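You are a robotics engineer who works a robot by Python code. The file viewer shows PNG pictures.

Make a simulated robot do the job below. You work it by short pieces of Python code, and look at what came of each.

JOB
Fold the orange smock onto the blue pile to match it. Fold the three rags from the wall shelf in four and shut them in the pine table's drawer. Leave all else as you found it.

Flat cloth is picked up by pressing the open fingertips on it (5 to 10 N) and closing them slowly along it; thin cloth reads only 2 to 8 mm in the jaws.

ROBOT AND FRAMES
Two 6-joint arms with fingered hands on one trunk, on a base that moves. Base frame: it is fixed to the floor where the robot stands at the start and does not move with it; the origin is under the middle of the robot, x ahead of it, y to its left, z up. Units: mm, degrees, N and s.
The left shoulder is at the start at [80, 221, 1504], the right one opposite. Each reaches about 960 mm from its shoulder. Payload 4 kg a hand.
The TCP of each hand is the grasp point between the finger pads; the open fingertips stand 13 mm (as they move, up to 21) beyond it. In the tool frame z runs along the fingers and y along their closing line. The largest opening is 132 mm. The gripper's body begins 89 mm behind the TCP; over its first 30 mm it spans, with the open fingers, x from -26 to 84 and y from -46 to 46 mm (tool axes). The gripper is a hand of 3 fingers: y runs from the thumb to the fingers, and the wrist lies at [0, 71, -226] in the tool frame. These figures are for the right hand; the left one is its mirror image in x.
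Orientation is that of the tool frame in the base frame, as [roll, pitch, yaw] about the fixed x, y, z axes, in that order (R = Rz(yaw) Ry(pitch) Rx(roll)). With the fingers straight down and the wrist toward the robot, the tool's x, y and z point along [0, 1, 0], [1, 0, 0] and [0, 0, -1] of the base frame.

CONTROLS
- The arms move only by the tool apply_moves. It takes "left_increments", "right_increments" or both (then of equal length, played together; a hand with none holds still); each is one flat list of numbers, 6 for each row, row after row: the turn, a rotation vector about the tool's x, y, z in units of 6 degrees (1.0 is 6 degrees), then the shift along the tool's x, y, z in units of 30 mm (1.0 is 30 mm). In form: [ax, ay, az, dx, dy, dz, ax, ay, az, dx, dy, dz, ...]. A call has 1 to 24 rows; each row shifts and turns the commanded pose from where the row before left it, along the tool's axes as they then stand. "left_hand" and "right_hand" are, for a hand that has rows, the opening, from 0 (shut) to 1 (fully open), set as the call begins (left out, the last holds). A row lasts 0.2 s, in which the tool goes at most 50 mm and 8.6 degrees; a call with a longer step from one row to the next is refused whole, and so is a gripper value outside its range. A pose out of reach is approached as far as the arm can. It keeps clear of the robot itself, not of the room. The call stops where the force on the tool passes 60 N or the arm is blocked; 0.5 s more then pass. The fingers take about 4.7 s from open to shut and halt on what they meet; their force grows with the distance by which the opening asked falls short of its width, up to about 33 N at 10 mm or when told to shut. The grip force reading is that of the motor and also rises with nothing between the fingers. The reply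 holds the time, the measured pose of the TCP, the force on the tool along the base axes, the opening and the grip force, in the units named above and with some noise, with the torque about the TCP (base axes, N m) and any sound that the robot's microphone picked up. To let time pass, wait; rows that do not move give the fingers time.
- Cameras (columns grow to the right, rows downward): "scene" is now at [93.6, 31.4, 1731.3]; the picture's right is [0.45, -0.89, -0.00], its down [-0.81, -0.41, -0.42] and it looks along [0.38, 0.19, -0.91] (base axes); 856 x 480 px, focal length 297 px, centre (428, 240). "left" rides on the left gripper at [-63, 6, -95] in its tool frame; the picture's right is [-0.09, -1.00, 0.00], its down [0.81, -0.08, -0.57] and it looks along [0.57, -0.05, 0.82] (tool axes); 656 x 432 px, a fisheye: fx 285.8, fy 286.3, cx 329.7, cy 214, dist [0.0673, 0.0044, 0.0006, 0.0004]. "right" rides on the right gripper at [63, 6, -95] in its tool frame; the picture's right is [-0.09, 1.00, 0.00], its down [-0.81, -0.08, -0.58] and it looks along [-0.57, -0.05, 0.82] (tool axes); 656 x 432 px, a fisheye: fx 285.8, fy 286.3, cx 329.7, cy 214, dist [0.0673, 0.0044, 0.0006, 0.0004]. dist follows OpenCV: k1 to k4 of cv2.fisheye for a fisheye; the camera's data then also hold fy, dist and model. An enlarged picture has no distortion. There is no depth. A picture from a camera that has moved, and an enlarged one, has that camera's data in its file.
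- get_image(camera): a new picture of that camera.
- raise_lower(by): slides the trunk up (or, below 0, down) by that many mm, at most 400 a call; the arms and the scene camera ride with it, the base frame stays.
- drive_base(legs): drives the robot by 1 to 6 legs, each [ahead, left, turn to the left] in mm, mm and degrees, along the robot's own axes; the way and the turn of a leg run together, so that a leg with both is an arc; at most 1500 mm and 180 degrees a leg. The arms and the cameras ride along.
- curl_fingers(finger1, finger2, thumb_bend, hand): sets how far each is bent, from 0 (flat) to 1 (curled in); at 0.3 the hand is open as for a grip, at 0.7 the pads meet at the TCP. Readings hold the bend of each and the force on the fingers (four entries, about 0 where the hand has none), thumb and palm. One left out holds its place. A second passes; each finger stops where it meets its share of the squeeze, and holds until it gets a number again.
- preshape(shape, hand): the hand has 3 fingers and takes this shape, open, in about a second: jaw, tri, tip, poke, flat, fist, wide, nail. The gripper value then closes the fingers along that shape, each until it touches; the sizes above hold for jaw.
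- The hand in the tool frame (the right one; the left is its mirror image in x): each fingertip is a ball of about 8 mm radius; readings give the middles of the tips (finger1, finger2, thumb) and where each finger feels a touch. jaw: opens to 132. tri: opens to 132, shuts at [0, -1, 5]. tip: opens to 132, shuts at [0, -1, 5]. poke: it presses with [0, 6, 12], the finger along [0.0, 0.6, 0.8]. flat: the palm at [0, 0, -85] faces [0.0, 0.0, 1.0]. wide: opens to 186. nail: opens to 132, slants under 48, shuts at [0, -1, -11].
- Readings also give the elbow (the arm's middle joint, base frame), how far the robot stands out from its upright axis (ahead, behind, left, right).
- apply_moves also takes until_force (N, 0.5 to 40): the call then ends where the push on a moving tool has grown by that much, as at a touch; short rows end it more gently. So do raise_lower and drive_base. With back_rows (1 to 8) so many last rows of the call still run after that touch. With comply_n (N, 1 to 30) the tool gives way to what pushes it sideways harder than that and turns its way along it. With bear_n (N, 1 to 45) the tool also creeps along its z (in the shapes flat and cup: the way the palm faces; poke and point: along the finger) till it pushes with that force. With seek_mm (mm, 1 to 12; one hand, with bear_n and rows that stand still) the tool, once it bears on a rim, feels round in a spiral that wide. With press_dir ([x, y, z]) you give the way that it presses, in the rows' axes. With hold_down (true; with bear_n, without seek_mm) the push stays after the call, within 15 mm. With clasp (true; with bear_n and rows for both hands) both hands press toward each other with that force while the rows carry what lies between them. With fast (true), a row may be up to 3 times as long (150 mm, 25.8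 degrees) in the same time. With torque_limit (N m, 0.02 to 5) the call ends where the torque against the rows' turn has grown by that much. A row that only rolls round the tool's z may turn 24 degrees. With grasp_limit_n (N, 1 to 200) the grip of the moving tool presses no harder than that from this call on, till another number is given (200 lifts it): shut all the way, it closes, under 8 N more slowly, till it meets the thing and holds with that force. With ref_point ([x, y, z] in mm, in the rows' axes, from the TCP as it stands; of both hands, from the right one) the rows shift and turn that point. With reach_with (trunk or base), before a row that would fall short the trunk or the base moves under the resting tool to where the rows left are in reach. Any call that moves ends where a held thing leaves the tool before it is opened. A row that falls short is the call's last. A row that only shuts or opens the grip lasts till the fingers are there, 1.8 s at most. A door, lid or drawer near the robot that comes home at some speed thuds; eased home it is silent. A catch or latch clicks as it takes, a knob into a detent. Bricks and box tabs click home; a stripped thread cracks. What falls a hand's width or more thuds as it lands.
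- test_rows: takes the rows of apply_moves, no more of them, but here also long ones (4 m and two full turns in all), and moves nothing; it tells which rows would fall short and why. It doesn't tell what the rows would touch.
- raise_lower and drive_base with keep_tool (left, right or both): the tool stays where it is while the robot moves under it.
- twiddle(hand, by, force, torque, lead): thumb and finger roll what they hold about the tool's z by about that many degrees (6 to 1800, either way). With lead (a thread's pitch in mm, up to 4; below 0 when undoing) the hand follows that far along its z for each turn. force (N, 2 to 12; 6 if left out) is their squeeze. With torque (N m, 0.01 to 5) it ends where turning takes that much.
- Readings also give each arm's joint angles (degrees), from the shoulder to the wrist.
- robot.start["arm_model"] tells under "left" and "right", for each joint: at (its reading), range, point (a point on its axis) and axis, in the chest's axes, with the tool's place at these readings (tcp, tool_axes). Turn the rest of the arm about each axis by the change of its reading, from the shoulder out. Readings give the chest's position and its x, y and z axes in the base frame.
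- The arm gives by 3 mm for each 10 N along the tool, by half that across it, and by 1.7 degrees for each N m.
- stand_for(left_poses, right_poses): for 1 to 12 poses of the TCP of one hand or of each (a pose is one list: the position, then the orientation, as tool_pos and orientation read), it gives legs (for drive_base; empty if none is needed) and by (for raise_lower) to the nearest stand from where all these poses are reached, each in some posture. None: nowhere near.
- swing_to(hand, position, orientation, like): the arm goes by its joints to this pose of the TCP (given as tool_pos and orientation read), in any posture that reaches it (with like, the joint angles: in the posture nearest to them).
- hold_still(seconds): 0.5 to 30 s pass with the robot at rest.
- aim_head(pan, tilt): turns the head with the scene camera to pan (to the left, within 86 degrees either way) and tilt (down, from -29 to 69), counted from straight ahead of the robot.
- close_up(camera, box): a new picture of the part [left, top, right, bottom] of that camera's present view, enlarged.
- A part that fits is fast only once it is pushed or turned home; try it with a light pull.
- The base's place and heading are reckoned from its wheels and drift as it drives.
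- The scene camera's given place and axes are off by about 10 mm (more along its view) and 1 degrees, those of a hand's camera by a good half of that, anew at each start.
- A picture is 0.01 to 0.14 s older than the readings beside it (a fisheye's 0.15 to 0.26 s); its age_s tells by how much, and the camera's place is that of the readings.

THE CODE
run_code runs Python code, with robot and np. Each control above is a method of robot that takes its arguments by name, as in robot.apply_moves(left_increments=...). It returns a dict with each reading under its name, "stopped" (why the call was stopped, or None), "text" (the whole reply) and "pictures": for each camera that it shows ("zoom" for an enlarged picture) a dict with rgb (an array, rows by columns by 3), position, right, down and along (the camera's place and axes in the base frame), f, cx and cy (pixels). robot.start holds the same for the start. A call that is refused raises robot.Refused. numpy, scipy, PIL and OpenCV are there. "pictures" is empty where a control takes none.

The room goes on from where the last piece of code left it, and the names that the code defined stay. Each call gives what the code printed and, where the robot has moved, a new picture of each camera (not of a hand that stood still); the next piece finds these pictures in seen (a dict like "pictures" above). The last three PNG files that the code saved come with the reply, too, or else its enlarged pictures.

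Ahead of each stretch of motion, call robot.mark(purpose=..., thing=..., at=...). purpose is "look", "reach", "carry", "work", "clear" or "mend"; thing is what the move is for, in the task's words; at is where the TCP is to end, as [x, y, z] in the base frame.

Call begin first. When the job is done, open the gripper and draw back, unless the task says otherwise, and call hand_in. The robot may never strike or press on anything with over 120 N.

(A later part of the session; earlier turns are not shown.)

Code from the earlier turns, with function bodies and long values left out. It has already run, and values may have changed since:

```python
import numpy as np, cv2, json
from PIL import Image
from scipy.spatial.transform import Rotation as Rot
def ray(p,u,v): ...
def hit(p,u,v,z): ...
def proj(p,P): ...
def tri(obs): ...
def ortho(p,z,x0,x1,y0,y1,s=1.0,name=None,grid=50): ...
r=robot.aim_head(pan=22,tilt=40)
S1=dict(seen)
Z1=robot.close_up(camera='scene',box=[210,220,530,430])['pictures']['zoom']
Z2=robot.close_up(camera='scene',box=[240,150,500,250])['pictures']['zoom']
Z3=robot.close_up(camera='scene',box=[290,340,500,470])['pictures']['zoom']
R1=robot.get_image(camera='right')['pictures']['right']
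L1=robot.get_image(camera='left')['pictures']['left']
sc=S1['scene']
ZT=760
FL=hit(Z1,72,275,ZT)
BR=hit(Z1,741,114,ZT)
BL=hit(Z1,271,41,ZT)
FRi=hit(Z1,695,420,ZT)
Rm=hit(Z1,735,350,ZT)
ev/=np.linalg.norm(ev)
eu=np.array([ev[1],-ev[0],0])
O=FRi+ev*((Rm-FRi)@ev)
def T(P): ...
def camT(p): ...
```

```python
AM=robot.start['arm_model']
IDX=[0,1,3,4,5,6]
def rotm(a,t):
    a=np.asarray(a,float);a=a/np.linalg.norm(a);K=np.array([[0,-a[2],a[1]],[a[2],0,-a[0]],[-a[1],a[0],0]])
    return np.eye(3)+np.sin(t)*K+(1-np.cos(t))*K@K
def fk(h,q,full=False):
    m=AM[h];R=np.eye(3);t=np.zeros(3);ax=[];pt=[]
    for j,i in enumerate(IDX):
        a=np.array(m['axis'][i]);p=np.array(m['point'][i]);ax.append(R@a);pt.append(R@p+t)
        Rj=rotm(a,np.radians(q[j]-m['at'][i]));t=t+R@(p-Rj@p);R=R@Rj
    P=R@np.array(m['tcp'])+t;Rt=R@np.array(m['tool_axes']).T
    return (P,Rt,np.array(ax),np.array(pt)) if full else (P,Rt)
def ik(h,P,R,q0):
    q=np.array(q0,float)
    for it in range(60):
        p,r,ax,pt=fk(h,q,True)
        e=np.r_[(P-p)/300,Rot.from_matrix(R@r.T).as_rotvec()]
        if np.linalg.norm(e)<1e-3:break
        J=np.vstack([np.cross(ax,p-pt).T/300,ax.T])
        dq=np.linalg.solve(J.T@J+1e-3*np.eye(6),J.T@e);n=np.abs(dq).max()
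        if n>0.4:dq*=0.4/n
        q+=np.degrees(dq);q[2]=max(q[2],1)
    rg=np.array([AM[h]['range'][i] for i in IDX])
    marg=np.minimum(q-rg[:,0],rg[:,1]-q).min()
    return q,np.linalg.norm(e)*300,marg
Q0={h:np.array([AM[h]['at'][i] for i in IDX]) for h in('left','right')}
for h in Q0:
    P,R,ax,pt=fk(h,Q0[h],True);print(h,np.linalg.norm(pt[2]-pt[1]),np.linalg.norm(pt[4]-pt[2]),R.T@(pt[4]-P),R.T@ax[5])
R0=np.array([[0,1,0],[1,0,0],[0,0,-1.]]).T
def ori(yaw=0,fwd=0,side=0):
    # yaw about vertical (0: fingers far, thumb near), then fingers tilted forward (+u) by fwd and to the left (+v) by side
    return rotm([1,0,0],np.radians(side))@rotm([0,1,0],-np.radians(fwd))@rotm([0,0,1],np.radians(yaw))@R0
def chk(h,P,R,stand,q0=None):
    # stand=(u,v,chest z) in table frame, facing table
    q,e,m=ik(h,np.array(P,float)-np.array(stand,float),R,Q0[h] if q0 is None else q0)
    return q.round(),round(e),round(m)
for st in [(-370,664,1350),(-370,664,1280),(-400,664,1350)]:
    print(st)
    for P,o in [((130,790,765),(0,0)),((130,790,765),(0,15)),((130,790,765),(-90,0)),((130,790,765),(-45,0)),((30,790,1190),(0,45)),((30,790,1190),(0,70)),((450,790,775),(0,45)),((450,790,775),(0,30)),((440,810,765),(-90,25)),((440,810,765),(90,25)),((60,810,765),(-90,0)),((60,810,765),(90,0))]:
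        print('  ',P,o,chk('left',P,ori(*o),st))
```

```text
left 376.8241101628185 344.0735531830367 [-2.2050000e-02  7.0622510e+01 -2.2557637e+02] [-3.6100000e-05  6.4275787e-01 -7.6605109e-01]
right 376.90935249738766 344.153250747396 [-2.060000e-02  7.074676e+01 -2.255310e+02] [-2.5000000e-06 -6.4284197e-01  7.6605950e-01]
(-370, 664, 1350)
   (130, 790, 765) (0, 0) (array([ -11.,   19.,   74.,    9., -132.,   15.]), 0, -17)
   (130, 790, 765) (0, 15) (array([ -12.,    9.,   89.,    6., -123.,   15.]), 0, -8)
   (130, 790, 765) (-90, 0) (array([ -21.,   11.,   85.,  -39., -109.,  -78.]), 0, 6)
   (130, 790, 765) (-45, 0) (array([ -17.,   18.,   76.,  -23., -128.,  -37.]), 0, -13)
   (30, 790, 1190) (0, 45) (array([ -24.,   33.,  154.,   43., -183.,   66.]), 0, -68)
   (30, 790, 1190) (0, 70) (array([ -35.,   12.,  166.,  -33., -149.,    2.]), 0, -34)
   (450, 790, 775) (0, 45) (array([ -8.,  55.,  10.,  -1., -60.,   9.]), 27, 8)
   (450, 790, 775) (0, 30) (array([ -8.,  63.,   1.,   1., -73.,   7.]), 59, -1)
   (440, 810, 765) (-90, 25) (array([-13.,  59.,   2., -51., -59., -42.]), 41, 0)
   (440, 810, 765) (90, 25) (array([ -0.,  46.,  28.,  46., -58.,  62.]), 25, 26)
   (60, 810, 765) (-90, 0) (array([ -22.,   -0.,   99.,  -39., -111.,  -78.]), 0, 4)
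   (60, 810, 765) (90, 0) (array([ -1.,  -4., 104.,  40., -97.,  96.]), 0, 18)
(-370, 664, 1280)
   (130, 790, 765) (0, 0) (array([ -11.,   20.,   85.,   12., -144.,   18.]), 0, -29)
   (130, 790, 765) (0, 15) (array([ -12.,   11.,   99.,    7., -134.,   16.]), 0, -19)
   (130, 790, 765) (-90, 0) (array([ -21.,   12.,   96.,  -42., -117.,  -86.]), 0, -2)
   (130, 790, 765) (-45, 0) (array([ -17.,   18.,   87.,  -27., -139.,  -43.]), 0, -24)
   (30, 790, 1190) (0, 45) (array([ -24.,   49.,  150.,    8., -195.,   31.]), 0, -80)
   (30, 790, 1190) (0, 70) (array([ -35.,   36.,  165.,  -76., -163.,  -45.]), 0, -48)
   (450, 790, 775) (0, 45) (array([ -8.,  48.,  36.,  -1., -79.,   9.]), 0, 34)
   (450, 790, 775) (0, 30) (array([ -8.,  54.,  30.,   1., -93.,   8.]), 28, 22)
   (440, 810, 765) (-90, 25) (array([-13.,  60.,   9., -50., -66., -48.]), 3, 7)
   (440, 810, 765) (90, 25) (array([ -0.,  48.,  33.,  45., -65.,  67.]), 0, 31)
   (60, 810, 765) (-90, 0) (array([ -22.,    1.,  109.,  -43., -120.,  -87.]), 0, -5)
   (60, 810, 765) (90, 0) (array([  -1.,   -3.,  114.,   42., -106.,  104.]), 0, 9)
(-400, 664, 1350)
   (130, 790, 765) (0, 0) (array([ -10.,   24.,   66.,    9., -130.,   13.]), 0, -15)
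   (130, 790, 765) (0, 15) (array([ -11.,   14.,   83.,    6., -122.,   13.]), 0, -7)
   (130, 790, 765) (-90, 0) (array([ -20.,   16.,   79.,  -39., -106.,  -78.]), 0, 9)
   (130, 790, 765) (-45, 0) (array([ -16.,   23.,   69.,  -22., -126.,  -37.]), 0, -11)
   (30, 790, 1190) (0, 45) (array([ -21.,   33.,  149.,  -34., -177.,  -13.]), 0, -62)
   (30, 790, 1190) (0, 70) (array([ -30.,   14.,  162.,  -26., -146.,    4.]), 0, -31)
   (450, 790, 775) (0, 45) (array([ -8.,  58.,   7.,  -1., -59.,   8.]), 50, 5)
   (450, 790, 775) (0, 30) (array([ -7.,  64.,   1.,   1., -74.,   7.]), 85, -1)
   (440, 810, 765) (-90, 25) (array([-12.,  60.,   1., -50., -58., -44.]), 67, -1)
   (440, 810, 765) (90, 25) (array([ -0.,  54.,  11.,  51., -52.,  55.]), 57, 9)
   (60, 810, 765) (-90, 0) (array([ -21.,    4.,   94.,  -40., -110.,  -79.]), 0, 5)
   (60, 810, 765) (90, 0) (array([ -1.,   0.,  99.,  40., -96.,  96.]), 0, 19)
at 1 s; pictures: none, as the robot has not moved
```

```python
def best_ik(h,P,R):
    s=1 if h=='left' else -1;out=[]
    for q5,q6,q7 in [(0,-90,0),(40*s,-80,90*s),(-40*s,-80,-90*s),(30*s,-40,140*s),(120*s,40,0),(-120*s,40,0)]:
        q,e,m=ik(h,P,R,[0,25,70,q5,q6,q7])
        if e<2:
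            q=(q+180)%360-180;rg=np.array([AM[h]['range'][i] for i in IDX]);m=np.minimum(q-rg[:,0],rg[:,1]-q).min();out.append((m,q))
    return max(out,key=lambda t:t[0]) if out else (-99,None)
for st in [(-360,664,1300),(-400,664,1250),(-330,664,1400)]:
  print(st)
  for P in [(135,800,765),(60,800,1170),(120,800,1170),(480,800,780),(60,810,765)]:
    print(' ',P)
    for yaw in (90,135):
        row=[]
        for side in (0,-30,-60):
            for f in (0,25,50,75):
                m,q=chk('left',P,ori(yaw,f,side),st,[0,25,70,40,-80,yaw])[::-1][0],None
                qq,e,m=chk('left',P,ori(yaw,f,side),st,[0,25,70,40,-80,yaw])
                row.append('%4d'%(m if e<2 else -99))
            row.append('|')
        print('    yaw',yaw,' '.join(row))
```

```text
(-360, 664, 1300)
  (135, 800, 765)
    yaw 90   14   34   34   41 |   12   30   45   44 |    4   20   37   17 |
    yaw 135   31   32   38   11 |   38   41   43   -8 |   31   50   23  -29 |
  (60, 800, 1170)
    yaw 90  -25  -23  -18  -23 |    2   -3  -16  -18 |   19    3  -10  -13 |
    yaw 135  -28  -16  -23  -19 |  -26  -13  -21  -15 |  -20  -11  -16 -100 |
  (120, 800, 1170)
    yaw 90  -23  -19   -8  -14 |    2    7   -7  -10 |   21   12   -1   -6 |
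    yaw 135  -21   -7  -13  -11 |  -18   -7  -12   -8 |  -15  -10   -8  -74 |
  (480, 800, 780)
    yaw 90  -99  -99   38   25 |  -99  -99  -99  -99 |  -99  -99  -99  -99 |
    yaw 135  -99   32   41  -99 |  -99  -99   19  -99 |  -99  -99  -99  -99 |
  (60, 810, 765)
    yaw 90   12   25   27   31 |    7   24   37   34 |   -1   13   28   20 |
    yaw 135   27   23   30    6 |   34   33   32  -11 |   25   41   29  -33 |
(-400, 664, 1250)
  (135, 800, 765)
    yaw 90    9   28   31   40 |   11   29   40   47 |    6   24   43   21 |
    yaw 135   28   30   33   21 |   36   37   40   -5 |   33   54   28  -28 |
  (60, 800, 1170)
    yaw 90  -25  -23  -14  -19 |    3    5  -11  -17 |   19    7   -8  -13 |
    yaw 135  -28  -18  -16  -18 |  -28  -18  -17  -16 |  -25  -22  -15  -51 |
  (120, 800, 1170)
    yaw 90  -23  -19   -7   -9 |    2   10   -1   -8 |   23   17    2   -5 |
    yaw 135  -21   -9   -6   -9 |  -19  -11   -7   -7 |  -19  -17  -15  -43 |
  (480, 800, 780)
    yaw 90  -99  -99   31   24 |  -99  -99  -99  -99 |  -99  -99  -99  -99 |
    yaw 135  -99  -99   37  -99 |  -99  -99   10  -99 |  -99  -99  -99  -99 |
  (60, 810, 765)
    yaw 90    6   22   22   34 |    7   24   32   36 |    2   18   36   22 |
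    yaw 135   27   20   26   16 |   32   28   33   -6 |   28   45   31  -30 |
(-330, 664, 1400)
  (135, 800, 765)
    yaw 90   26   47   44   45 |   17   33   49   34 |    3   15   27   14 |
    yaw 135   38   46   34    2 |   45   50   30  -12 |   29   42   17  -30 |
  (60, 800, 1170)
    yaw 90  -22  -13  -19  -14 |    0   -5  -13   -7 |   13    7   -1    0 |
    yaw 135  -17  -16  -19   -7 |   -8  -13  -14   -3 |   -1   -2   -5    1 |
  (120, 800, 1170)
    yaw 90  -20  -10  -10   -8 |    1    4   -5   -2 |   15   15    5    5 |
    yaw 135  -12   -7  -11   -2 |   -5   -4   -8  -20 |    1    6    0    5 |
  (480, 800, 780)
    yaw 90  -99  -99  -99  -99 |  -99  -99  -99  -99 |  -99  -99  -99  -99 |
    yaw 135  -99  -99  -99  -99 |  -99  -99  -99  -99 |  -99  -99  -99  -99 |
  (60, 810, 765)
    yaw 90   25   39   34   36 |   12   27   39   39 |   -3    7   18   20 |
    yaw 135   40   36   22   -3 |   41   40   35  -16 |   23   33   27  -38 |
at 1 s; pictures: none, as the robot has not moved
```

```python
from scipy.interpolate import CubicSpline, PchipInterpolator
from scipy.spatial.transform import Slerp, RotationSpline
class G: pass
g=G(); g.st=dict(robot.start); g.O=np.array([O[0],O[1],0.]); g.ang=np.arctan2(eu[1],eu[0])
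def MT(): return rotm([0,0,1],g.ang)
def toB(P): return MT()@np.array(P,float)+g.O
def toT(P): return MT().T@(np.array(P,float)-g.O)
def camT(p):
    q=dict(p);q['position']=toT(p['position'])
    for k in('right','down','along'):q[k]=MT().T@np.array(p[k])
    return q
def poseB(h):
    return np.array(g.st[h+'_tool_pos'],float),Rot.from_euler('xyz',g.st[h+'_orientation'],degrees=True).as_matrix()
def pose(h):
    P,R=poseB(h);return toT(P),MT().T@R
def upd(r,show=True):
    if 'left_tool_pos' in r: g.st=r
    if show: rep(r)
    return r
def rep(r=None):
    r=r or g.st
    print('t',r.get('time'),'stopped:',r.get('stopped'),'| base',r['robot x, y, heading'],'chest z',r['chest position'][2], {k:r[k] for k in r if 'sound' in k})
    for h in('left','right'):
        P,R=pose(h)
        print(' ',h,P.round(1),'z',R[:,2].round(2),'y',R[:,1].round(2),'F',(MT().T@np.array(r[h+'_force'])).round(1),'w',r[h+'_gripper_width'],'gf',r[h+'_grip_force'],'ff',r[h+'_finger forces'],'q',np.round(r[h+'_joint angles']).astype(int).tolist())
def ang(Ra,Rb): return np.degrees(np.linalg.norm(Rot.from_matrix(Ra.T@Rb).as_rotvec()))
def plan(wps,step=40,rstep=7.5,n=None,ease=True,linear=False):
    # wps: dict hand -> list of (P,R) in T frame (same count for both hands); returns dict hand -> list of poses
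    full={h:[pose(h)]+[(np.array(p,float),r) for p,r in w] for h,w in wps.items()}
    k=len(next(iter(full.values())))
    seg=np.array([max(max(np.linalg.norm(f[i+1][0]-f[i][0])/step,ang(f[i][1],f[i+1][1])/rstep) for f in full.values()) for i in range(k-1)])+1e-3
    t=np.r_[0,np.cumsum(seg)]
    fp={};fr={}
    for h,f in full.items():
        Ps=np.array([x[0] for x in f]);Rs=Rot.from_matrix(np.array([x[1] for x in f]))
        fp[h]=PchipInterpolator(t,Ps) if (k>2 and not linear) else (lambda s,Ps=Ps:np.stack([np.interp(s,t,Ps[:,j]) for j in range(3)],-1))
        fr[h]=Slerp(t,Rs)
    N=n or max(1,int(np.ceil(t[-1]))+(2 if ease and t[-1]>2 else 0))
    while True:
        w=np.ones(N)
        if ease and N>=5: w[0]=w[-1]=0.4;w[1]=w[-2]=0.8
        s=np.minimum(np.cumsum(w)/w.sum()*t[-1],t[-1])
        out={h:[full[h][0]]+list(zip(fp[h](s),fr[h](s).as_matrix())) for h in full}
        ok=all(np.linalg.norm(o[i+1][0]-o[i][0])<=min(49,step*1.25) and ang(o[i][1],o[i+1][1])<=8.4 for o in out.values() for i in range(N))
        if ok:return out
        N+=1
def rows(ps):
    o=[]
    for (p0,r0),(p1,r1) in zip(ps[:-1],ps[1:]):
        o.append(np.r_[np.degrees(Rot.from_matrix(r0.T@r1).as_rotvec())/6,r0.T@(p1-p0)/30])
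    return np.array(o)
def test(pl):
    R={h:rows(p) for h,p in pl.items()};N=len(next(iter(R.values())))
    if N>24:
        idx=np.unique(np.round(np.linspace(0,N,25)).astype(int));R={h:rows([p[i] for i in idx]) for h,p in pl.items()}
    r=robot.test_rows(**{h+'_increments':R[h].ravel().tolist() for h in R});print(N,'rows:',r['text'])
def run(pl,hand=None,show=True,tail=0,**kw):
    R={h:np.vstack([rows(p),np.zeros((tail,6))]) for h,p in pl.items()};N=len(next(iter(R.values())))
    nc=int(np.ceil(N/24));cuts=np.round(np.linspace(0,N,nc+1)).astype(int)
    for a,b in zip(cuts[:-1],cuts[1:]):
        k={h+'_increments':R[h][a:b].ravel().tolist() for h in R}
        if hand is not None:
            for h in R:
                v=hand.get(h) if isinstance(hand,dict) else hand
                if v is not None:k[h+'_hand']=float(v)
        r=upd(robot.apply_moves(**k,**kw),False)
        if r['stopped']:break
    if show:rep(r)
    return r
def stand():
    c=toT(g.st['chest position']);return c
def margins(pl,every=1):
    c=np.array(g.st['chest position']);A=np.array(g.st['chest axes']).T
    for h,ps in pl.items():
        q=np.array(g.st[h+'_joint angles'])[IDX];o=[]
        for P,R in ps[1:]:
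            q,e,m=ik(h,A.T@(toB(P)-c),A.T@MT()@R,q);o.append(int(m) if e<3 else -99)
        print(h,'margins',o,'end q',q.round())
def mark(purpose,thing,P): robot.mark(purpose=purpose,thing=thing,at=[float(x) for x in toB(P).round()])
upd(r if 'left_tool_pos' in r else robot.start)
# ready pose in the robot's own frame
def rp(x,y,z,R): return (toT([x,y,z]),MT().T@R)
pl=plan({'left':[rp(380,290,900,ori(35,5,-5)),rp(410,220,1090,ori(90,15,-15))],'right':[rp(400,-90,920,ori(-35,5,5)),rp(410,-220,1090,ori(-90,15,15))]})
margins(pl);test(pl)
```

```text
t 1.3 stopped: None | base [0.5, 3.2, -0.1] chest z 1503.8 {}
  left [-132.3  395.4  760.5] z [-0. -0. -1.] y [ 0.99 -0.16 -0.  ] F [ 0.3 -0.   0.2] w 131.9 gf 0.0 ff [0.1, 0.1, 0.1, 0.0, 0.0, 0.1] q [17, 3, 0, 68, -11, -110, -17]
  right [-141.1   45.8  810.9] z [-0.  0. -1.] y [ 0.99 -0.16 -0.  ] F [ 0.1  0.1 -0.3] w 131.9 gf 0.0 ff [0.1, 0.0, 0.0, 0.0, 0.0, 0.0] q [-26, 14, 0, 64, 18, -113, 28]
left margins [2, -1, -7, -11, -14, -16, -18, -19, -18, -16, -14, -10, -6, -2, 0] end q [  25.   -7.  130.   66. -116.   97.]
right margins [0, -1, -2, -3, -3, -4, -4, -4, -4, -4, -3, -3, -2, -1, 0] end q [  25.   -7.  130.   66. -116.   97.]
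15 rows: left hand would fall short: row 2, 3, 4, 5, 6, 7, 8, 9, 10, 11, 12, 13, 14, 15 (row 2: joint 5 at its end (1 is at the shoulder); short by 9.0 mm and 2.0 degrees; another posture of the arm reaches the last pose; with reach_with the robot looks for a place from which the rows are in reach)
right hand would fall short: row 2, 3, 4, 5, 6, 7, 8, 9, 10 (row 2: joint 5 at its end (1 is at the shoulder); short by 10.0 mm and 2.0 degrees; another posture of the arm reaches the last pose; with reach_with the robot looks for a place from which the rows are in reach)
left fingertips at the last pose, as now bent (base frame): [[421.0, 290.0, 1070.0], [398.0, 288.0, 1064.0], [410.0, 145.0, 1106.0]]
right fingertips at the last pose, as now bent (base frame): [[421.0, -292.0, 1069.0], [398.0, -291.0, 1063.0], [410.0, -148.0, 1105.0]]
at 1 s; pictures: scene
```

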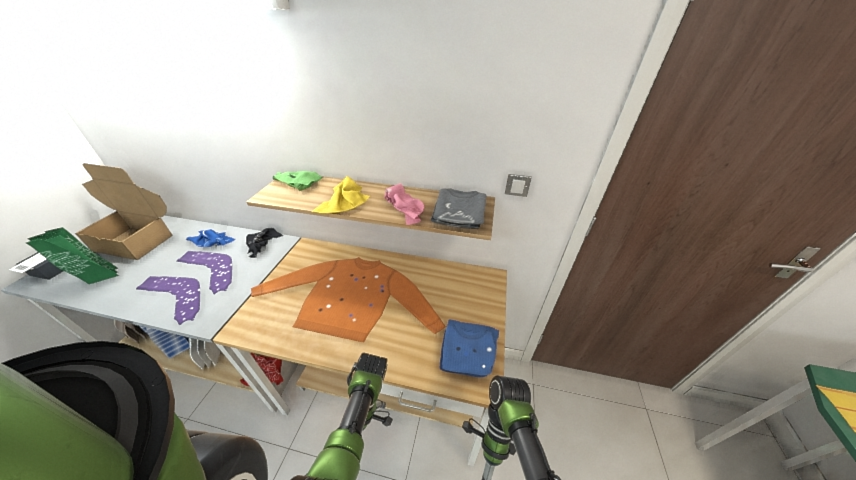

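```python
pl=plan({'left':[rp(375,290,800,ori(45,10,-3)),rp(410,220,900,ori(90,15,0))],'right':[rp(390,-100,835,ori(-45,12,3)),rp(410,-220,900,ori(-90,15,0))]})
margins(pl);test(pl)
```

```text
left margins [5, 4, 4, 3, 3, 3, 4, 5, 7, 9, 11, 14, 18, 22, 23] end q [ 14. -15. 109.  42. -91.  72.]
right margins [2, 3, 5, 7, 10, 13, 15, 18, 20, 21, 22, 22, 23, 23, 23] end q [ 14. -15. 109.  42. -91.  72.]
15 rows: every row is in reach
left fingertips at the last pose, as now bent (base frame): [[422.0, 293.0, 899.0], [399.0, 293.0, 893.0], [410.0, 144.0, 897.0]]
right fingertips at the last pose, as now bent (base frame): [[422.0, -295.0, 898.0], [399.0, -295.0, 892.0], [410.0, -146.0, 896.0]]
at 1 s; pictures: scene
```

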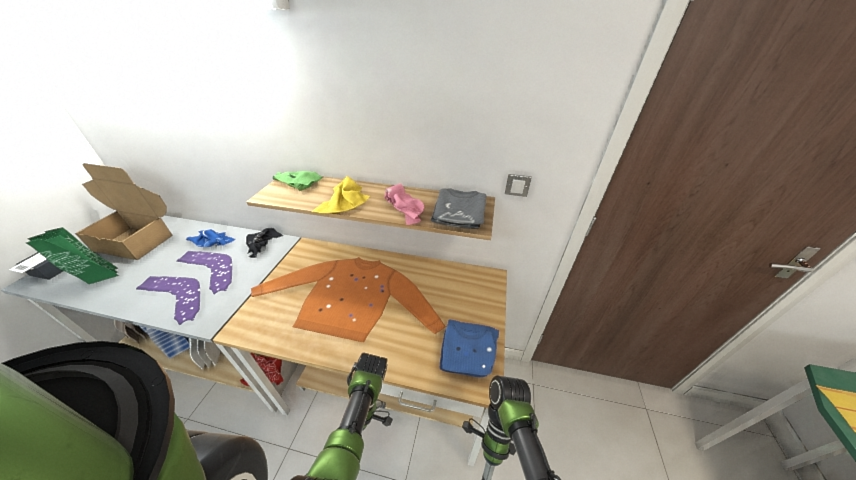

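```python
def leg_to(u,v,hd=0):
    x,y,th=g.st['robot x, y, heading'];th=np.radians(th)
    d=toB([u,v,0])[:2]-np.array([x,y]);dth=g.ang+np.radians(hd)-th
    a=th+dth/2;k=1 if abs(dth)<1e-4 else (dth/2)/np.sin(dth/2)
    return [float(k*(np.cos(a)*d[0]+np.sin(a)*d[1])),float(k*(-np.sin(a)*d[0]+np.cos(a)*d[1])),float(np.degrees(dth))]
mark('reach','hem of the orange smock',[60,884,900])
run(pl,hand=0.5)
leg=leg_to(-345,664);print(leg)
r=upd(robot.drive_base(legs=[leg]));print(stand(),r['stands out'])
r=upd(robot.aim_head(pan=0,tilt=52),False)
```

```text
t 5.3 stopped: None | base [0.5, 3.2, -0.1] chest z 1503.8 {}
  left [-107.4  281.4  900.1] z [ 0.26 -0.04 -0.97] y [0.17 0.99 0.  ] F [-0.3  0.2 -0.1] w 65.2 gf 0.1 ff [0.0, 0.0, 0.0, 0.0, 0.0, 0.0] q [14, -16, 0, 110, 42, -91, 72]
  right [-178.  -152.4  899.4] z [ 0.26 -0.04 -0.97] y [-0.16 -0.99 -0.  ] F [ 0.1 -0.2 -1.2] w 65.4 gf 0.0 ff [0.1, 0.1, 0.0, 0.0, 0.0, 0.1] q [15, -16, 0, 109, 42, -91, 72]
[156.9337118182593, 544.9036018551782, 9.400213896244168]
t 9.0 stopped: None | base [105.5, 541.9, 10.6] chest z 1503.8 {}
  left [ 46.8 880.5 900. ] z [ 0.26  0.   -0.97] y [-0.02  1.   -0.  ] F [-0.4 -0.   0.4] w 65.2 gf 0.0 ff [0.0, 0.1, 0.0, 0.1, 0.0, 0.1] q [15, -16, 0, 110, 42, -91, 72]
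  right [ 56.8 440.6 899.7] z [ 0.26  0.01 -0.97] y [ 0.02 -1.   -0.  ] F [-0.1 -0.4 -0.8] w 65.4 gf 0.0 ff [0.0, 0.0, 0.0, 0.0, 0.0, 0.0] q [15, -16, 0, 110, 42, -91, 72]
[-355.16274054  652.68215174 1503.8       ] [460.0, 290.0, 350.0, 350.0]
at 10 s; pictures: scene, right, left
```

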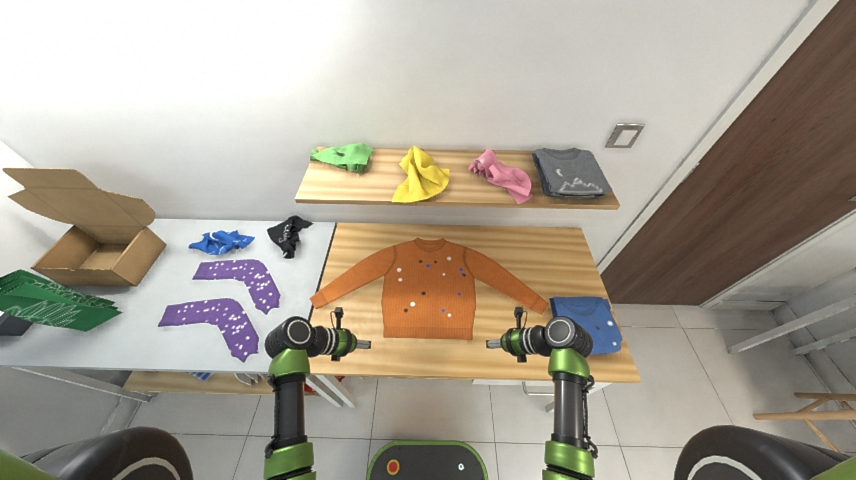

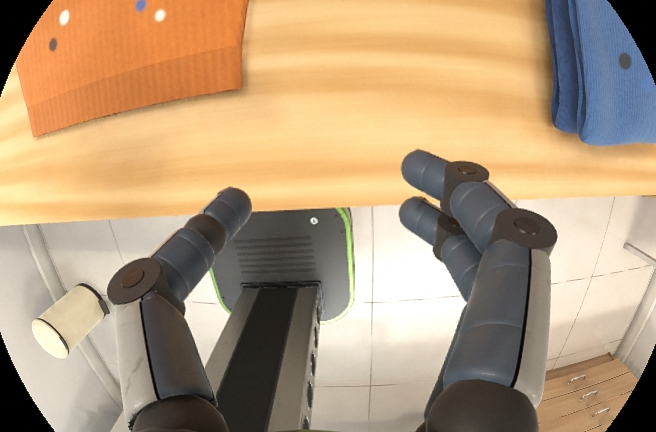

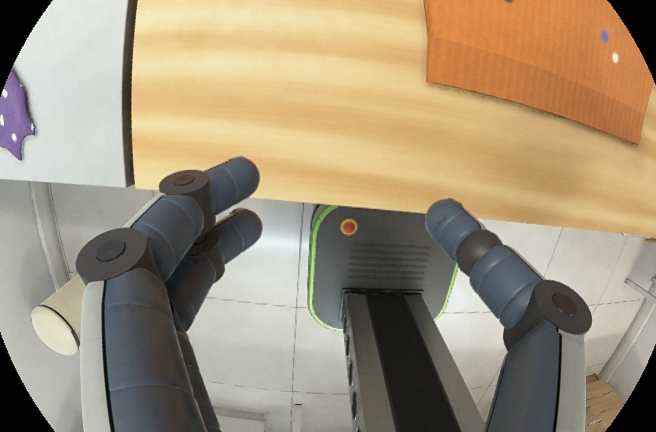

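```python
def pic(c): return camT(robot.get_image(camera=c)['pictures'][c])
def zoom(box,c='scene'): return camT(robot.close_up(camera=c,box=box)['pictures']['zoom'])
def big(p,name,box=None,k=2):
    a=p['rgb'] if box is None else p['rgb'][box[1]:box[3],box[0]:box[2]]
    Image.fromarray(np.ascontiguousarray(a)).resize((a.shape[1]*k,a.shape[0]*k),Image.LANCZOS).save(name)
L2,R2,S2=pic('left'),pic('right'),pic('scene')
Z4=zoom([290,210,650,400])
big(L2,'l.png');big(R2,'r.png');big(Z4,'s.png')
```

```text
at 10 s; pictures: l.png, r.png, s.png
```

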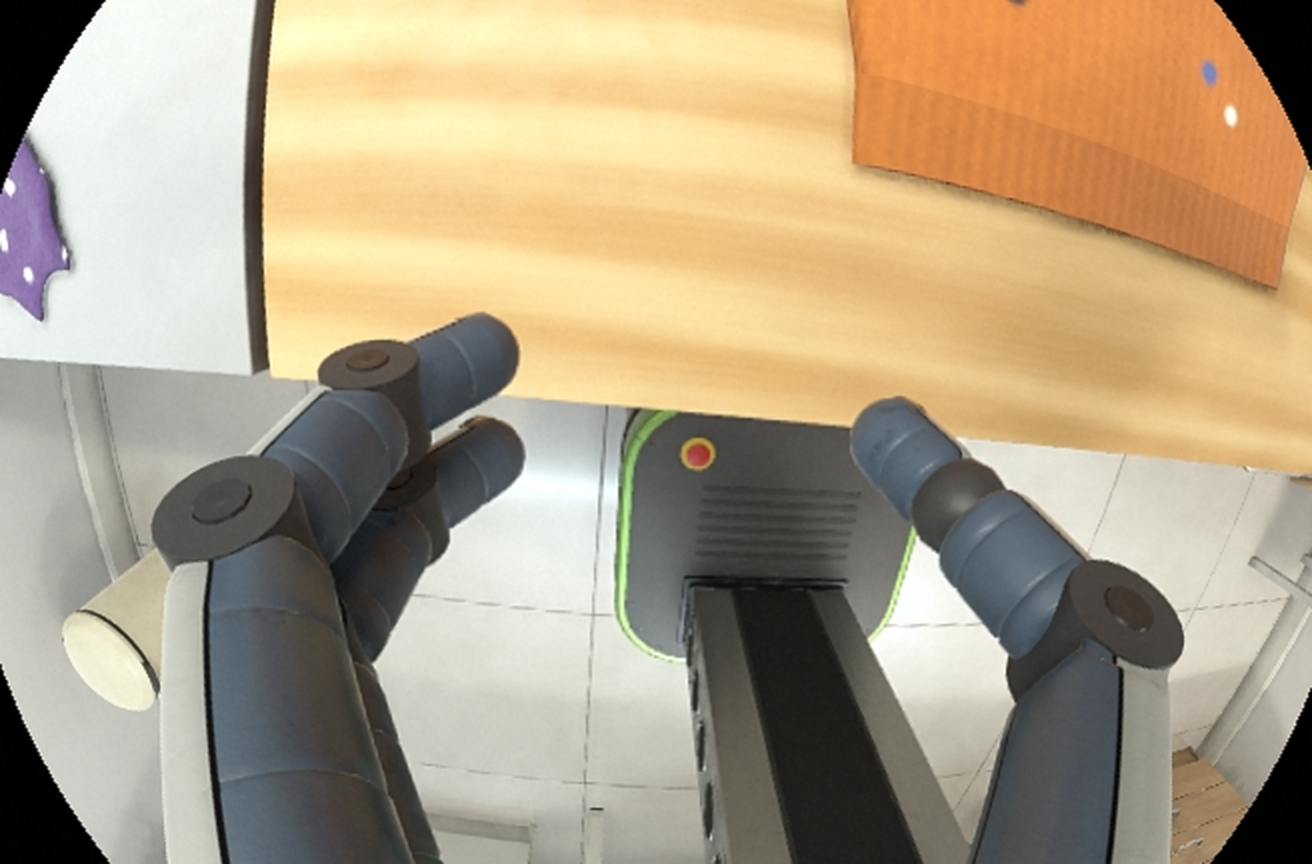

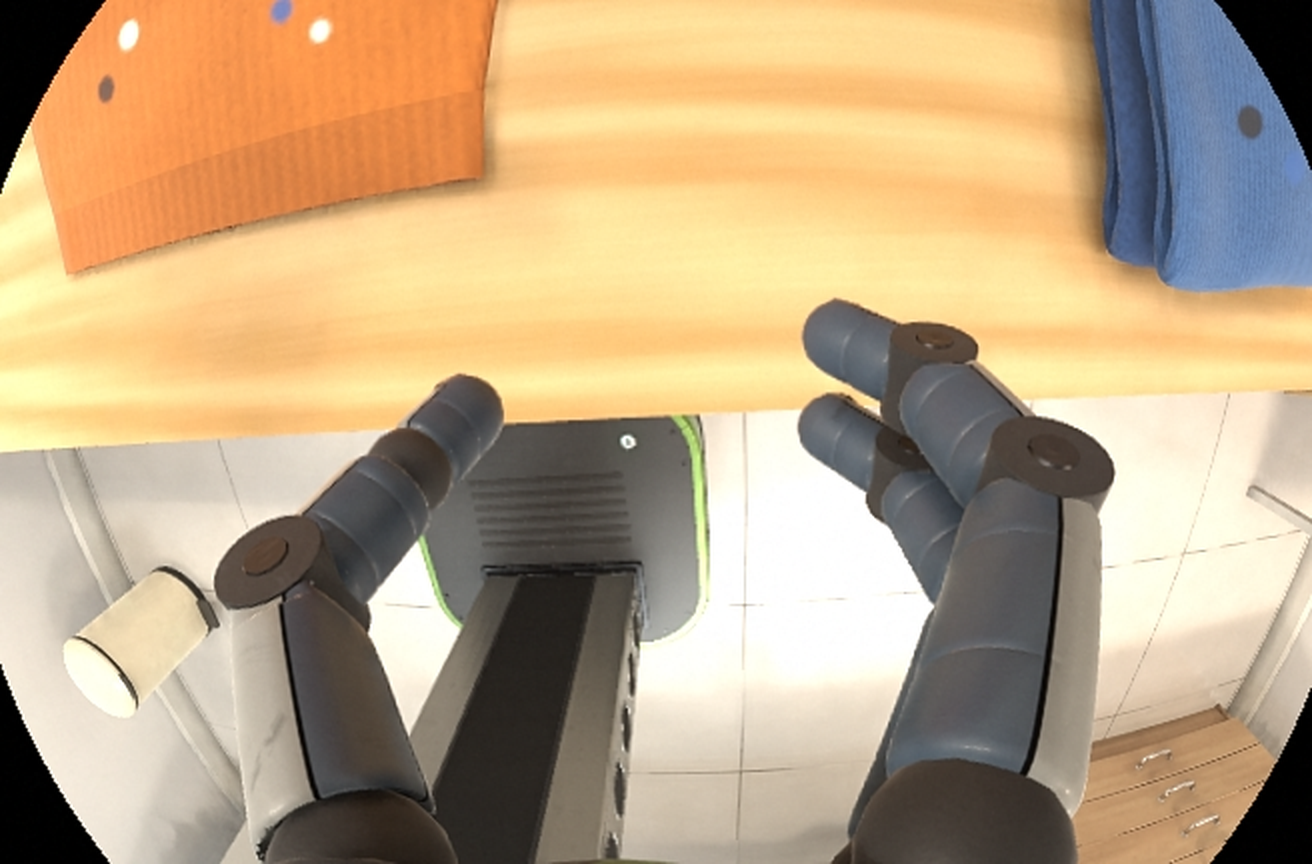

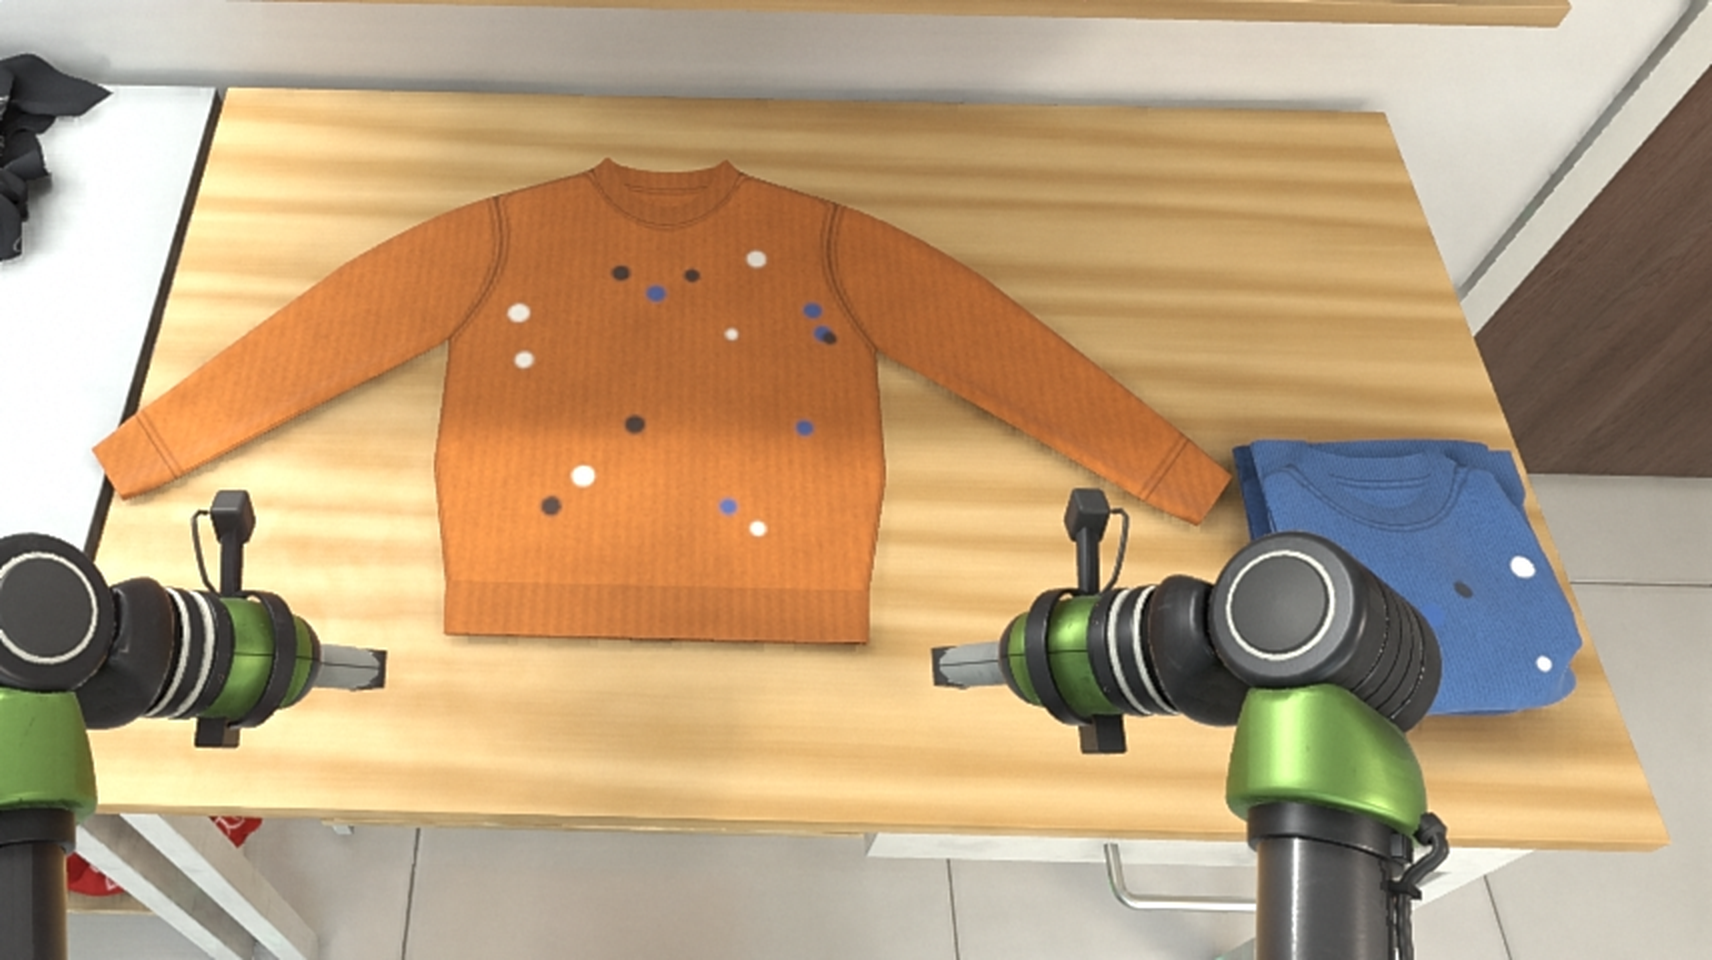

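```python
def h2(p,u,v): return (p,u/2-0.25,v/2-0.25)
pts={'hemL':[(853,162),(68,274),(445,633)],'hemR':[(1278,290),(481,177),(867,642)],'white':[(1231,116),(320,31),(758,528)],'blue':[(1210,73),(282,10),(728,506)]}
for n,(a,b,c) in pts.items():
    X,e=tri([h2(L2,*a),h2(R2,*b)]);print(n,X.round(1),np.round(e,1),'scene',hit(*h2(Z4,*c),X[2]).round(1),'L',hit(*h2(L2,*a),763).round(1),'R',hit(*h2(R2,*b),763).round(1))
for n,c in dict(BL=(228,88),BR=(1384,113),FR=(1670,843),F=(100,806)).items():print(n,hit(*h2(Z4,*c),760).round())
print('FL L',hit(*h2(L2,271,376),760).round(),'edge',hit(*h2(L2,1250,466),760).round(),'R edge',hit(*h2(R2,20,450),760).round(),hit(*h2(R2,1280,392),760).round())
Z2T=camT(Z2)
print('shelf R',tri([(Z2T,828,358),h2(Z4,1571,6)]),'under',tri([(Z2T,825,373),h2(Z4,1560,26)]))
print('shelf L',tri([(Z2T,21,247),(S2,295,198)]))
Z1T=camT(Z1)
print('pile dot',tri([(Z1T,701,296),h2(Z4,1522,567)]), 'dark',tri([(Z1T,630,294),h2(R2,1250,122)]))
print('smock dot',tri([(Z1T,443,130),h2(Z4,756,259)]))
```

```text
hemL [122.6 800.6 761.2] [0.4 0.4] scene [112.3 811.4 761.2] L [122.7 801.2 763. ] R [122.  797.8 763. ]
hemR [121.  512.3 774.8] [1.3 1.3] scene [107.5 515.8 774.8] L [124.2 493.3 763. ] R [121.  516.1 763. ]
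white [202.1 584.4 770.6] [2.9 2.9] scene [191.6 589.3 770.6] L [209.3 573.3 763. ] R [202.3 588.3 763. ]
blue [219.  605.3 769.7] [3.3 3.3] scene [208.8 611.1 769.7] L [226.7 595.6 763. ] R [218.8 608.9 763. ]
BL [ 620. 1072.  760.]
BR [612.   6. 760.]
FR [ -7.   3. 760.]
F [  -7. 1025.  760.]
FL L [   2. 1067.  760.] edge [  6. 455. 760.] R edge [ 12. 932. 760.] [  5.  58. 760.]
shelf R (array([ 379.72636617,  111.13962561, 1134.34625765]), [1.7949866478287186, 1.7949866478284588]) under (array([ 376.5721479 ,  111.41846085, 1118.41261607]), [0.5488408335006693, 0.5488408335008735])
shelf L (array([ 388.63124218, 1062.11538187, 1130.60045935]), [1.1909626622067684, 1.1909626622068359])
pile dot (array([160.79839705,  60.39497886, 805.33428044]), [1.7459635987720366, 1.7459635987720485]) dark (array([148.61244131, 166.29270104, 795.84610414]), [0.8471611901535505, 0.847161190153549])
smock dot (array([438.35788745, 584.62473523, 760.41523258]), [0.8151168310773704, 0.8151168310776119])
at 10 s; pictures: none, as the robot has not moved
```

```python
print(g.st['left_fingertips'],g.st['right_fingertips'])
def scan(h,P,st,yaws,fs,sides=(0,)):
    s=1 if h=='left' else -1
    print(h,P,'stand',st,'fwd',fs,'side',sides)
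    for yaw in yaws:
        row=[]
        for side in sides:
            for f in fs:
                qq,e,m=chk(h,P,ori(s*yaw,f,s*side),st,[0,25,70,30,-70,yaw])
                row.append('%4d'%(m if e<2 else -99))
            row.append('|')
        print('    yaw',yaw,' '.join(row))
c=stand();print(c)
for cz in (1504,1420):
  st=(c[0],c[1],cz)
  scan('left',(150,785,782),st,(135,150,165),(0,))
  scan('left',(70,785,1185),st,(110,135,150,165),(0,15,30,45),(0,-20,-40))
  scan('left',(300,785,960),st,(135,150,165),(0,15,30,45),(0,-20))
for cz in (1300,1250):
  scan('left',(300,785,960),(c[0],c[1],cz),(135,150,165),(0,15,30,45),(0,-20))
  scan('left',(450,785,785),(c[0],c[1],cz),(135,150,165),(0,10,20,30,45))
```

```text
[[-12.2, 41.0, 5.1], [12.0, 41.4, 5.0], [0.1, -42.0, 3.8]] [[12.2, 41.6, 5.3], [-11.8, 40.6, 5.1], [0.2, -42.4, 3.5]]
[-355.70292934  651.85862514 1503.8       ]
left (150, 785, 782) stand (np.float64(-355.70292933507886), np.float64(651.8586251355943), 1504) fwd (0,) side (0,)
    yaw 135   48 |
    yaw 150   27 |
    yaw 165   -1 |
left (70, 785, 1185) stand (np.float64(-355.70292933507886), np.float64(651.8586251355943), 1504) fwd (0, 15, 30, 45) side (0, -20, -40)
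    yaw 110   -5    2   -4   -5 |    5    5    0   -1 |   13   12    7    6 |
    yaw 135    2   -1   -6   -5 |    8    1   -3   -2 |   11    8    4    4 |
    yaw 150    3   -2   -6   -4 |   -2   -1   -4   -2 |   -2    5    1    2 |
    yaw 165   -7   -6   -9  -21 |  -14  -11   -9  -20 |  -16  -11   -5   -7 |
left (300, 785, 960) stand (np.float64(-355.70292933507886), np.float64(651.8586251355943), 1504) fwd (0, 15, 30, 45) side (0, -20)
    yaw 135   37   44   57   59 |   45   53   63   64 |
    yaw 150   19   24   35   60 |   28   34   50   62 |
    yaw 165    0    1    1  -15 |    8   11   20   46 |
left (150, 785, 782) stand (np.float64(-355.70292933507886), np.float64(651.8586251355943), 1420) fwd (0,) side (0,)
    yaw 135   39 |
    yaw 150   20 |
    yaw 165   -3 |
left (70, 785, 1185) stand (np.float64(-355.70292933507886), np.float64(651.8586251355943), 1420) fwd (0, 15, 30, 45) side (0, -20, -40)
    yaw 110  -16   -9  -10  -14 |   -1    0   -8  -11 |   12    5   -2   -5 |
    yaw 135  -13   -5  -12  -14 |   -5   -5  -11  -12 |   -4    0   -6   -8 |
    yaw 150  -12   -7  -13  -14 |  -15   -7  -13  -13 |  -17  -10   -8   -9 |
    yaw 165  -12   -7  -13  -13 |  -24  -19  -15  -19 |  -30  -25  -20  -23 |
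left (300, 785, 960) stand (np.float64(-355.70292933507886), np.float64(651.8586251355943), 1420) fwd (0, 15, 30, 45) side (0, -20)
    yaw 135   31   37   46   45 |   34   40   49   49 |
    yaw 150   15   19   26   42 |   18   23   31   48 |
    yaw 165   -1    0    1    0 |    1    2    5   12 |
left (300, 785, 960) stand (np.float64(-355.70292933507886), np.float64(651.8586251355943), 1300) fwd (0, 15, 30, 45) side (0, -20)
    yaw 135   20   29   33   30 |   22   26   34   33 |
    yaw 150   11   15   20   27 |    7   10   15   23 |
    yaw 165   -2   -1    1    1 |   -7   -6   -6   -7 |
left (450, 785, 785) stand (np.float64(-355.70292933507886), np.float64(651.8586251355943), 1300) fwd (0, 10, 20, 30, 45) side (0,)
    yaw 135  -99   31   46   54   57 |
    yaw 150  -99   31   35   45   57 |
    yaw 165  -99    6    7   10   51 |
left (300, 785, 960) stand (np.float64(-355.70292933507886), np.float64(651.8586251355943), 1250) fwd (0, 15, 30, 45) side (0, -20)
    yaw 135   14   25   30   26 |   17   21   28   28 |
    yaw 150    9   13   17   24 |    3    6   10   16 |
    yaw 165   -3   -1    0    2 |  -10   -9   -8  -10 |
left (450, 785, 785) stand (np.float64(-355.70292933507886), np.float64(651.8586251355943), 1250) fwd (0, 10, 20, 30, 45) side (0,)
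    yaw 135   14   44   50   57   67 |
    yaw 150   26   26   29   36   63 |
    yaw 165    4    4    5    7   17 |
at 10 s; pictures: none, as the robot has not moved
```

```python
PL=np.array([155,773,800.]);PR=np.array([153,545,800.])
pl=plan({'left':[(PL+[-30,30,45],ori(130,4)),(PL,ori(145))],'right':[(PR+[-30,-30,45],ori(-130,4)),(PR,ori(-145))]})
margins(pl)
mark('reach','hem corners of the orange smock',PL)
run(pl,hand=0.34);
```

```text
left margins [25, 30, 35, 41, 46, 52, 51, 41, 34, 30] end q [-10.   3.  75.  24. -44. 142.]
right margins [25, 30, 35, 41, 46, 50, 48, 39, 31, 27] end q [-10.   2.  77.  22. -43. 145.]
t 12.7 stopped: None | base [105.5, 541.9, 10.6] chest z 1503.8 {}
  left [155.1 772.7 800.1] z [ 0.  0. -1.] y [-0.82  0.58 -0.  ] F [0.5 0.5 0.8] w 45.6 gf 0.1 ff [0.1, 0.0, 0.0, 0.0, 0.0, 0.0] q [-10, 2, 0, 76, 24, -44, 142]
  right [152.6 545.3 800.4] z [ 0.  0. -1.] y [-0.82 -0.57 -0.  ] F [-0.3 -1.1  0.6] w 45.0 gf 0.1 ff [0.0, 0.0, 0.1, 0.0, 0.0, 0.1] q [-10, 1, 0, 78, 22, -44, 144]
at 13 s; pictures: scene, right, left
```

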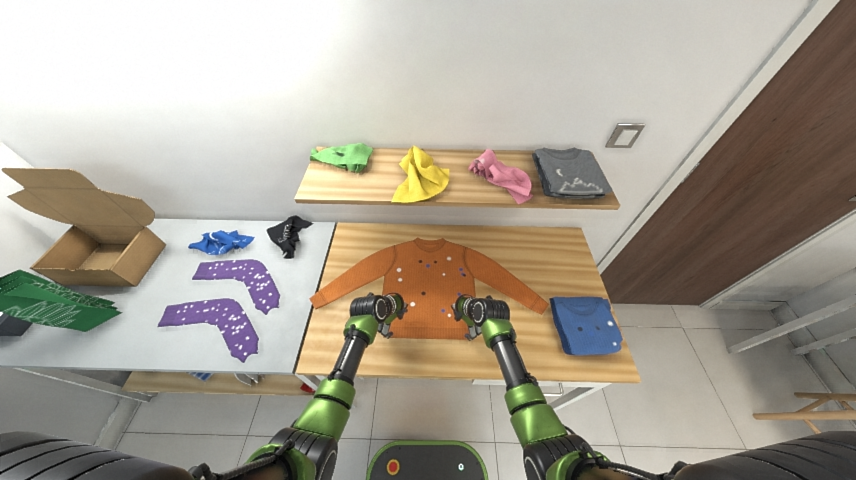

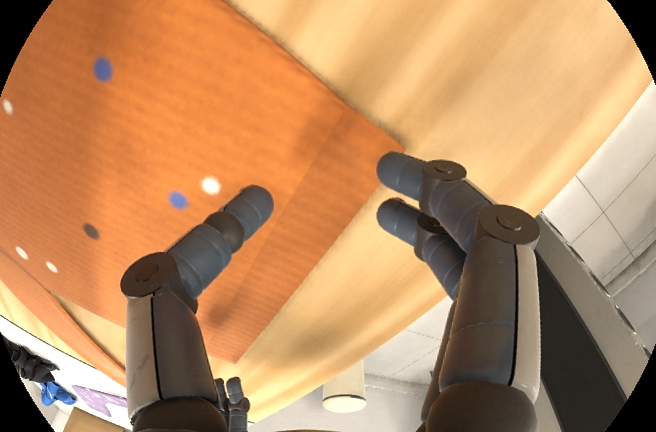

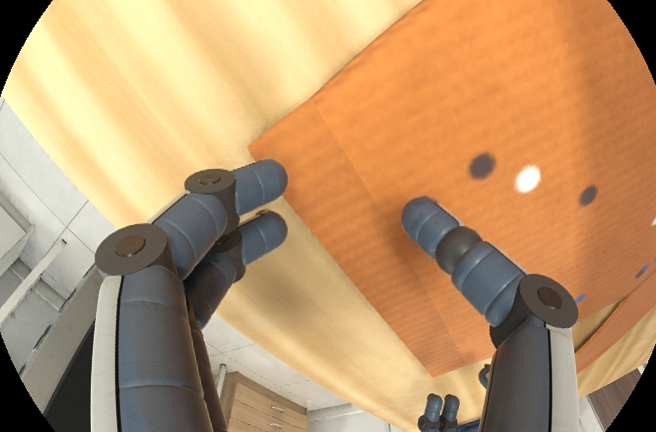

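```python
L3,R3,S3=pic('left'),pic('right'),pic('scene')
def tips(h):
    P,R=pose(h);return np.array([P+R@np.array(t) for t in g.st[h+'_fingertips']])
TL3,TR3=tips('left'),tips('right');PoseL3,PoseR3=pose('left'),pose('right')
ims=[]
for p,Tp,box in ((L3,TL3,(220,130,480,260)),(R3,TR3,(200,130,460,260))):
    k=5;a=cv2.resize(np.ascontiguousarray(p['rgb'][box[1]:box[3],box[0]:box[2]]),None,fx=k,fy=k,interpolation=cv2.INTER_CUBIC)
    for X in Tp:
        uv=proj(p,X)[0];rad=8/np.linalg.norm(X-p['position'])*p['f'];print(uv.round(1),rad)
        cv2.circle(a,(int((uv[0]-box[0]+.5)*k),int((uv[1]-box[1]+.5)*k)),int(rad*k),(255,0,0),1)
    ims.append(a)
Image.fromarray(np.vstack(ims)).save('c.png')
big(L3,'l.png');big(R3,'r.png')
print(hit(L3,248,147,764),hit(R3,405,149,764))
```

```text
[253.8 169.2] 19.65560431645036
[259.2 216.3] 17.885165614479316
[402.2 205.7] 18.532868000615203
[400.8 167.4] 19.904086005321535
[399.  217.2] 17.824463040016795
[254.6 206.4] 18.6075991129445
[126.02845344 802.89887722 764.        ] [124.87774251 517.38441167 764.        ]
at 13 s; pictures: c.png, l.png, r.png
```

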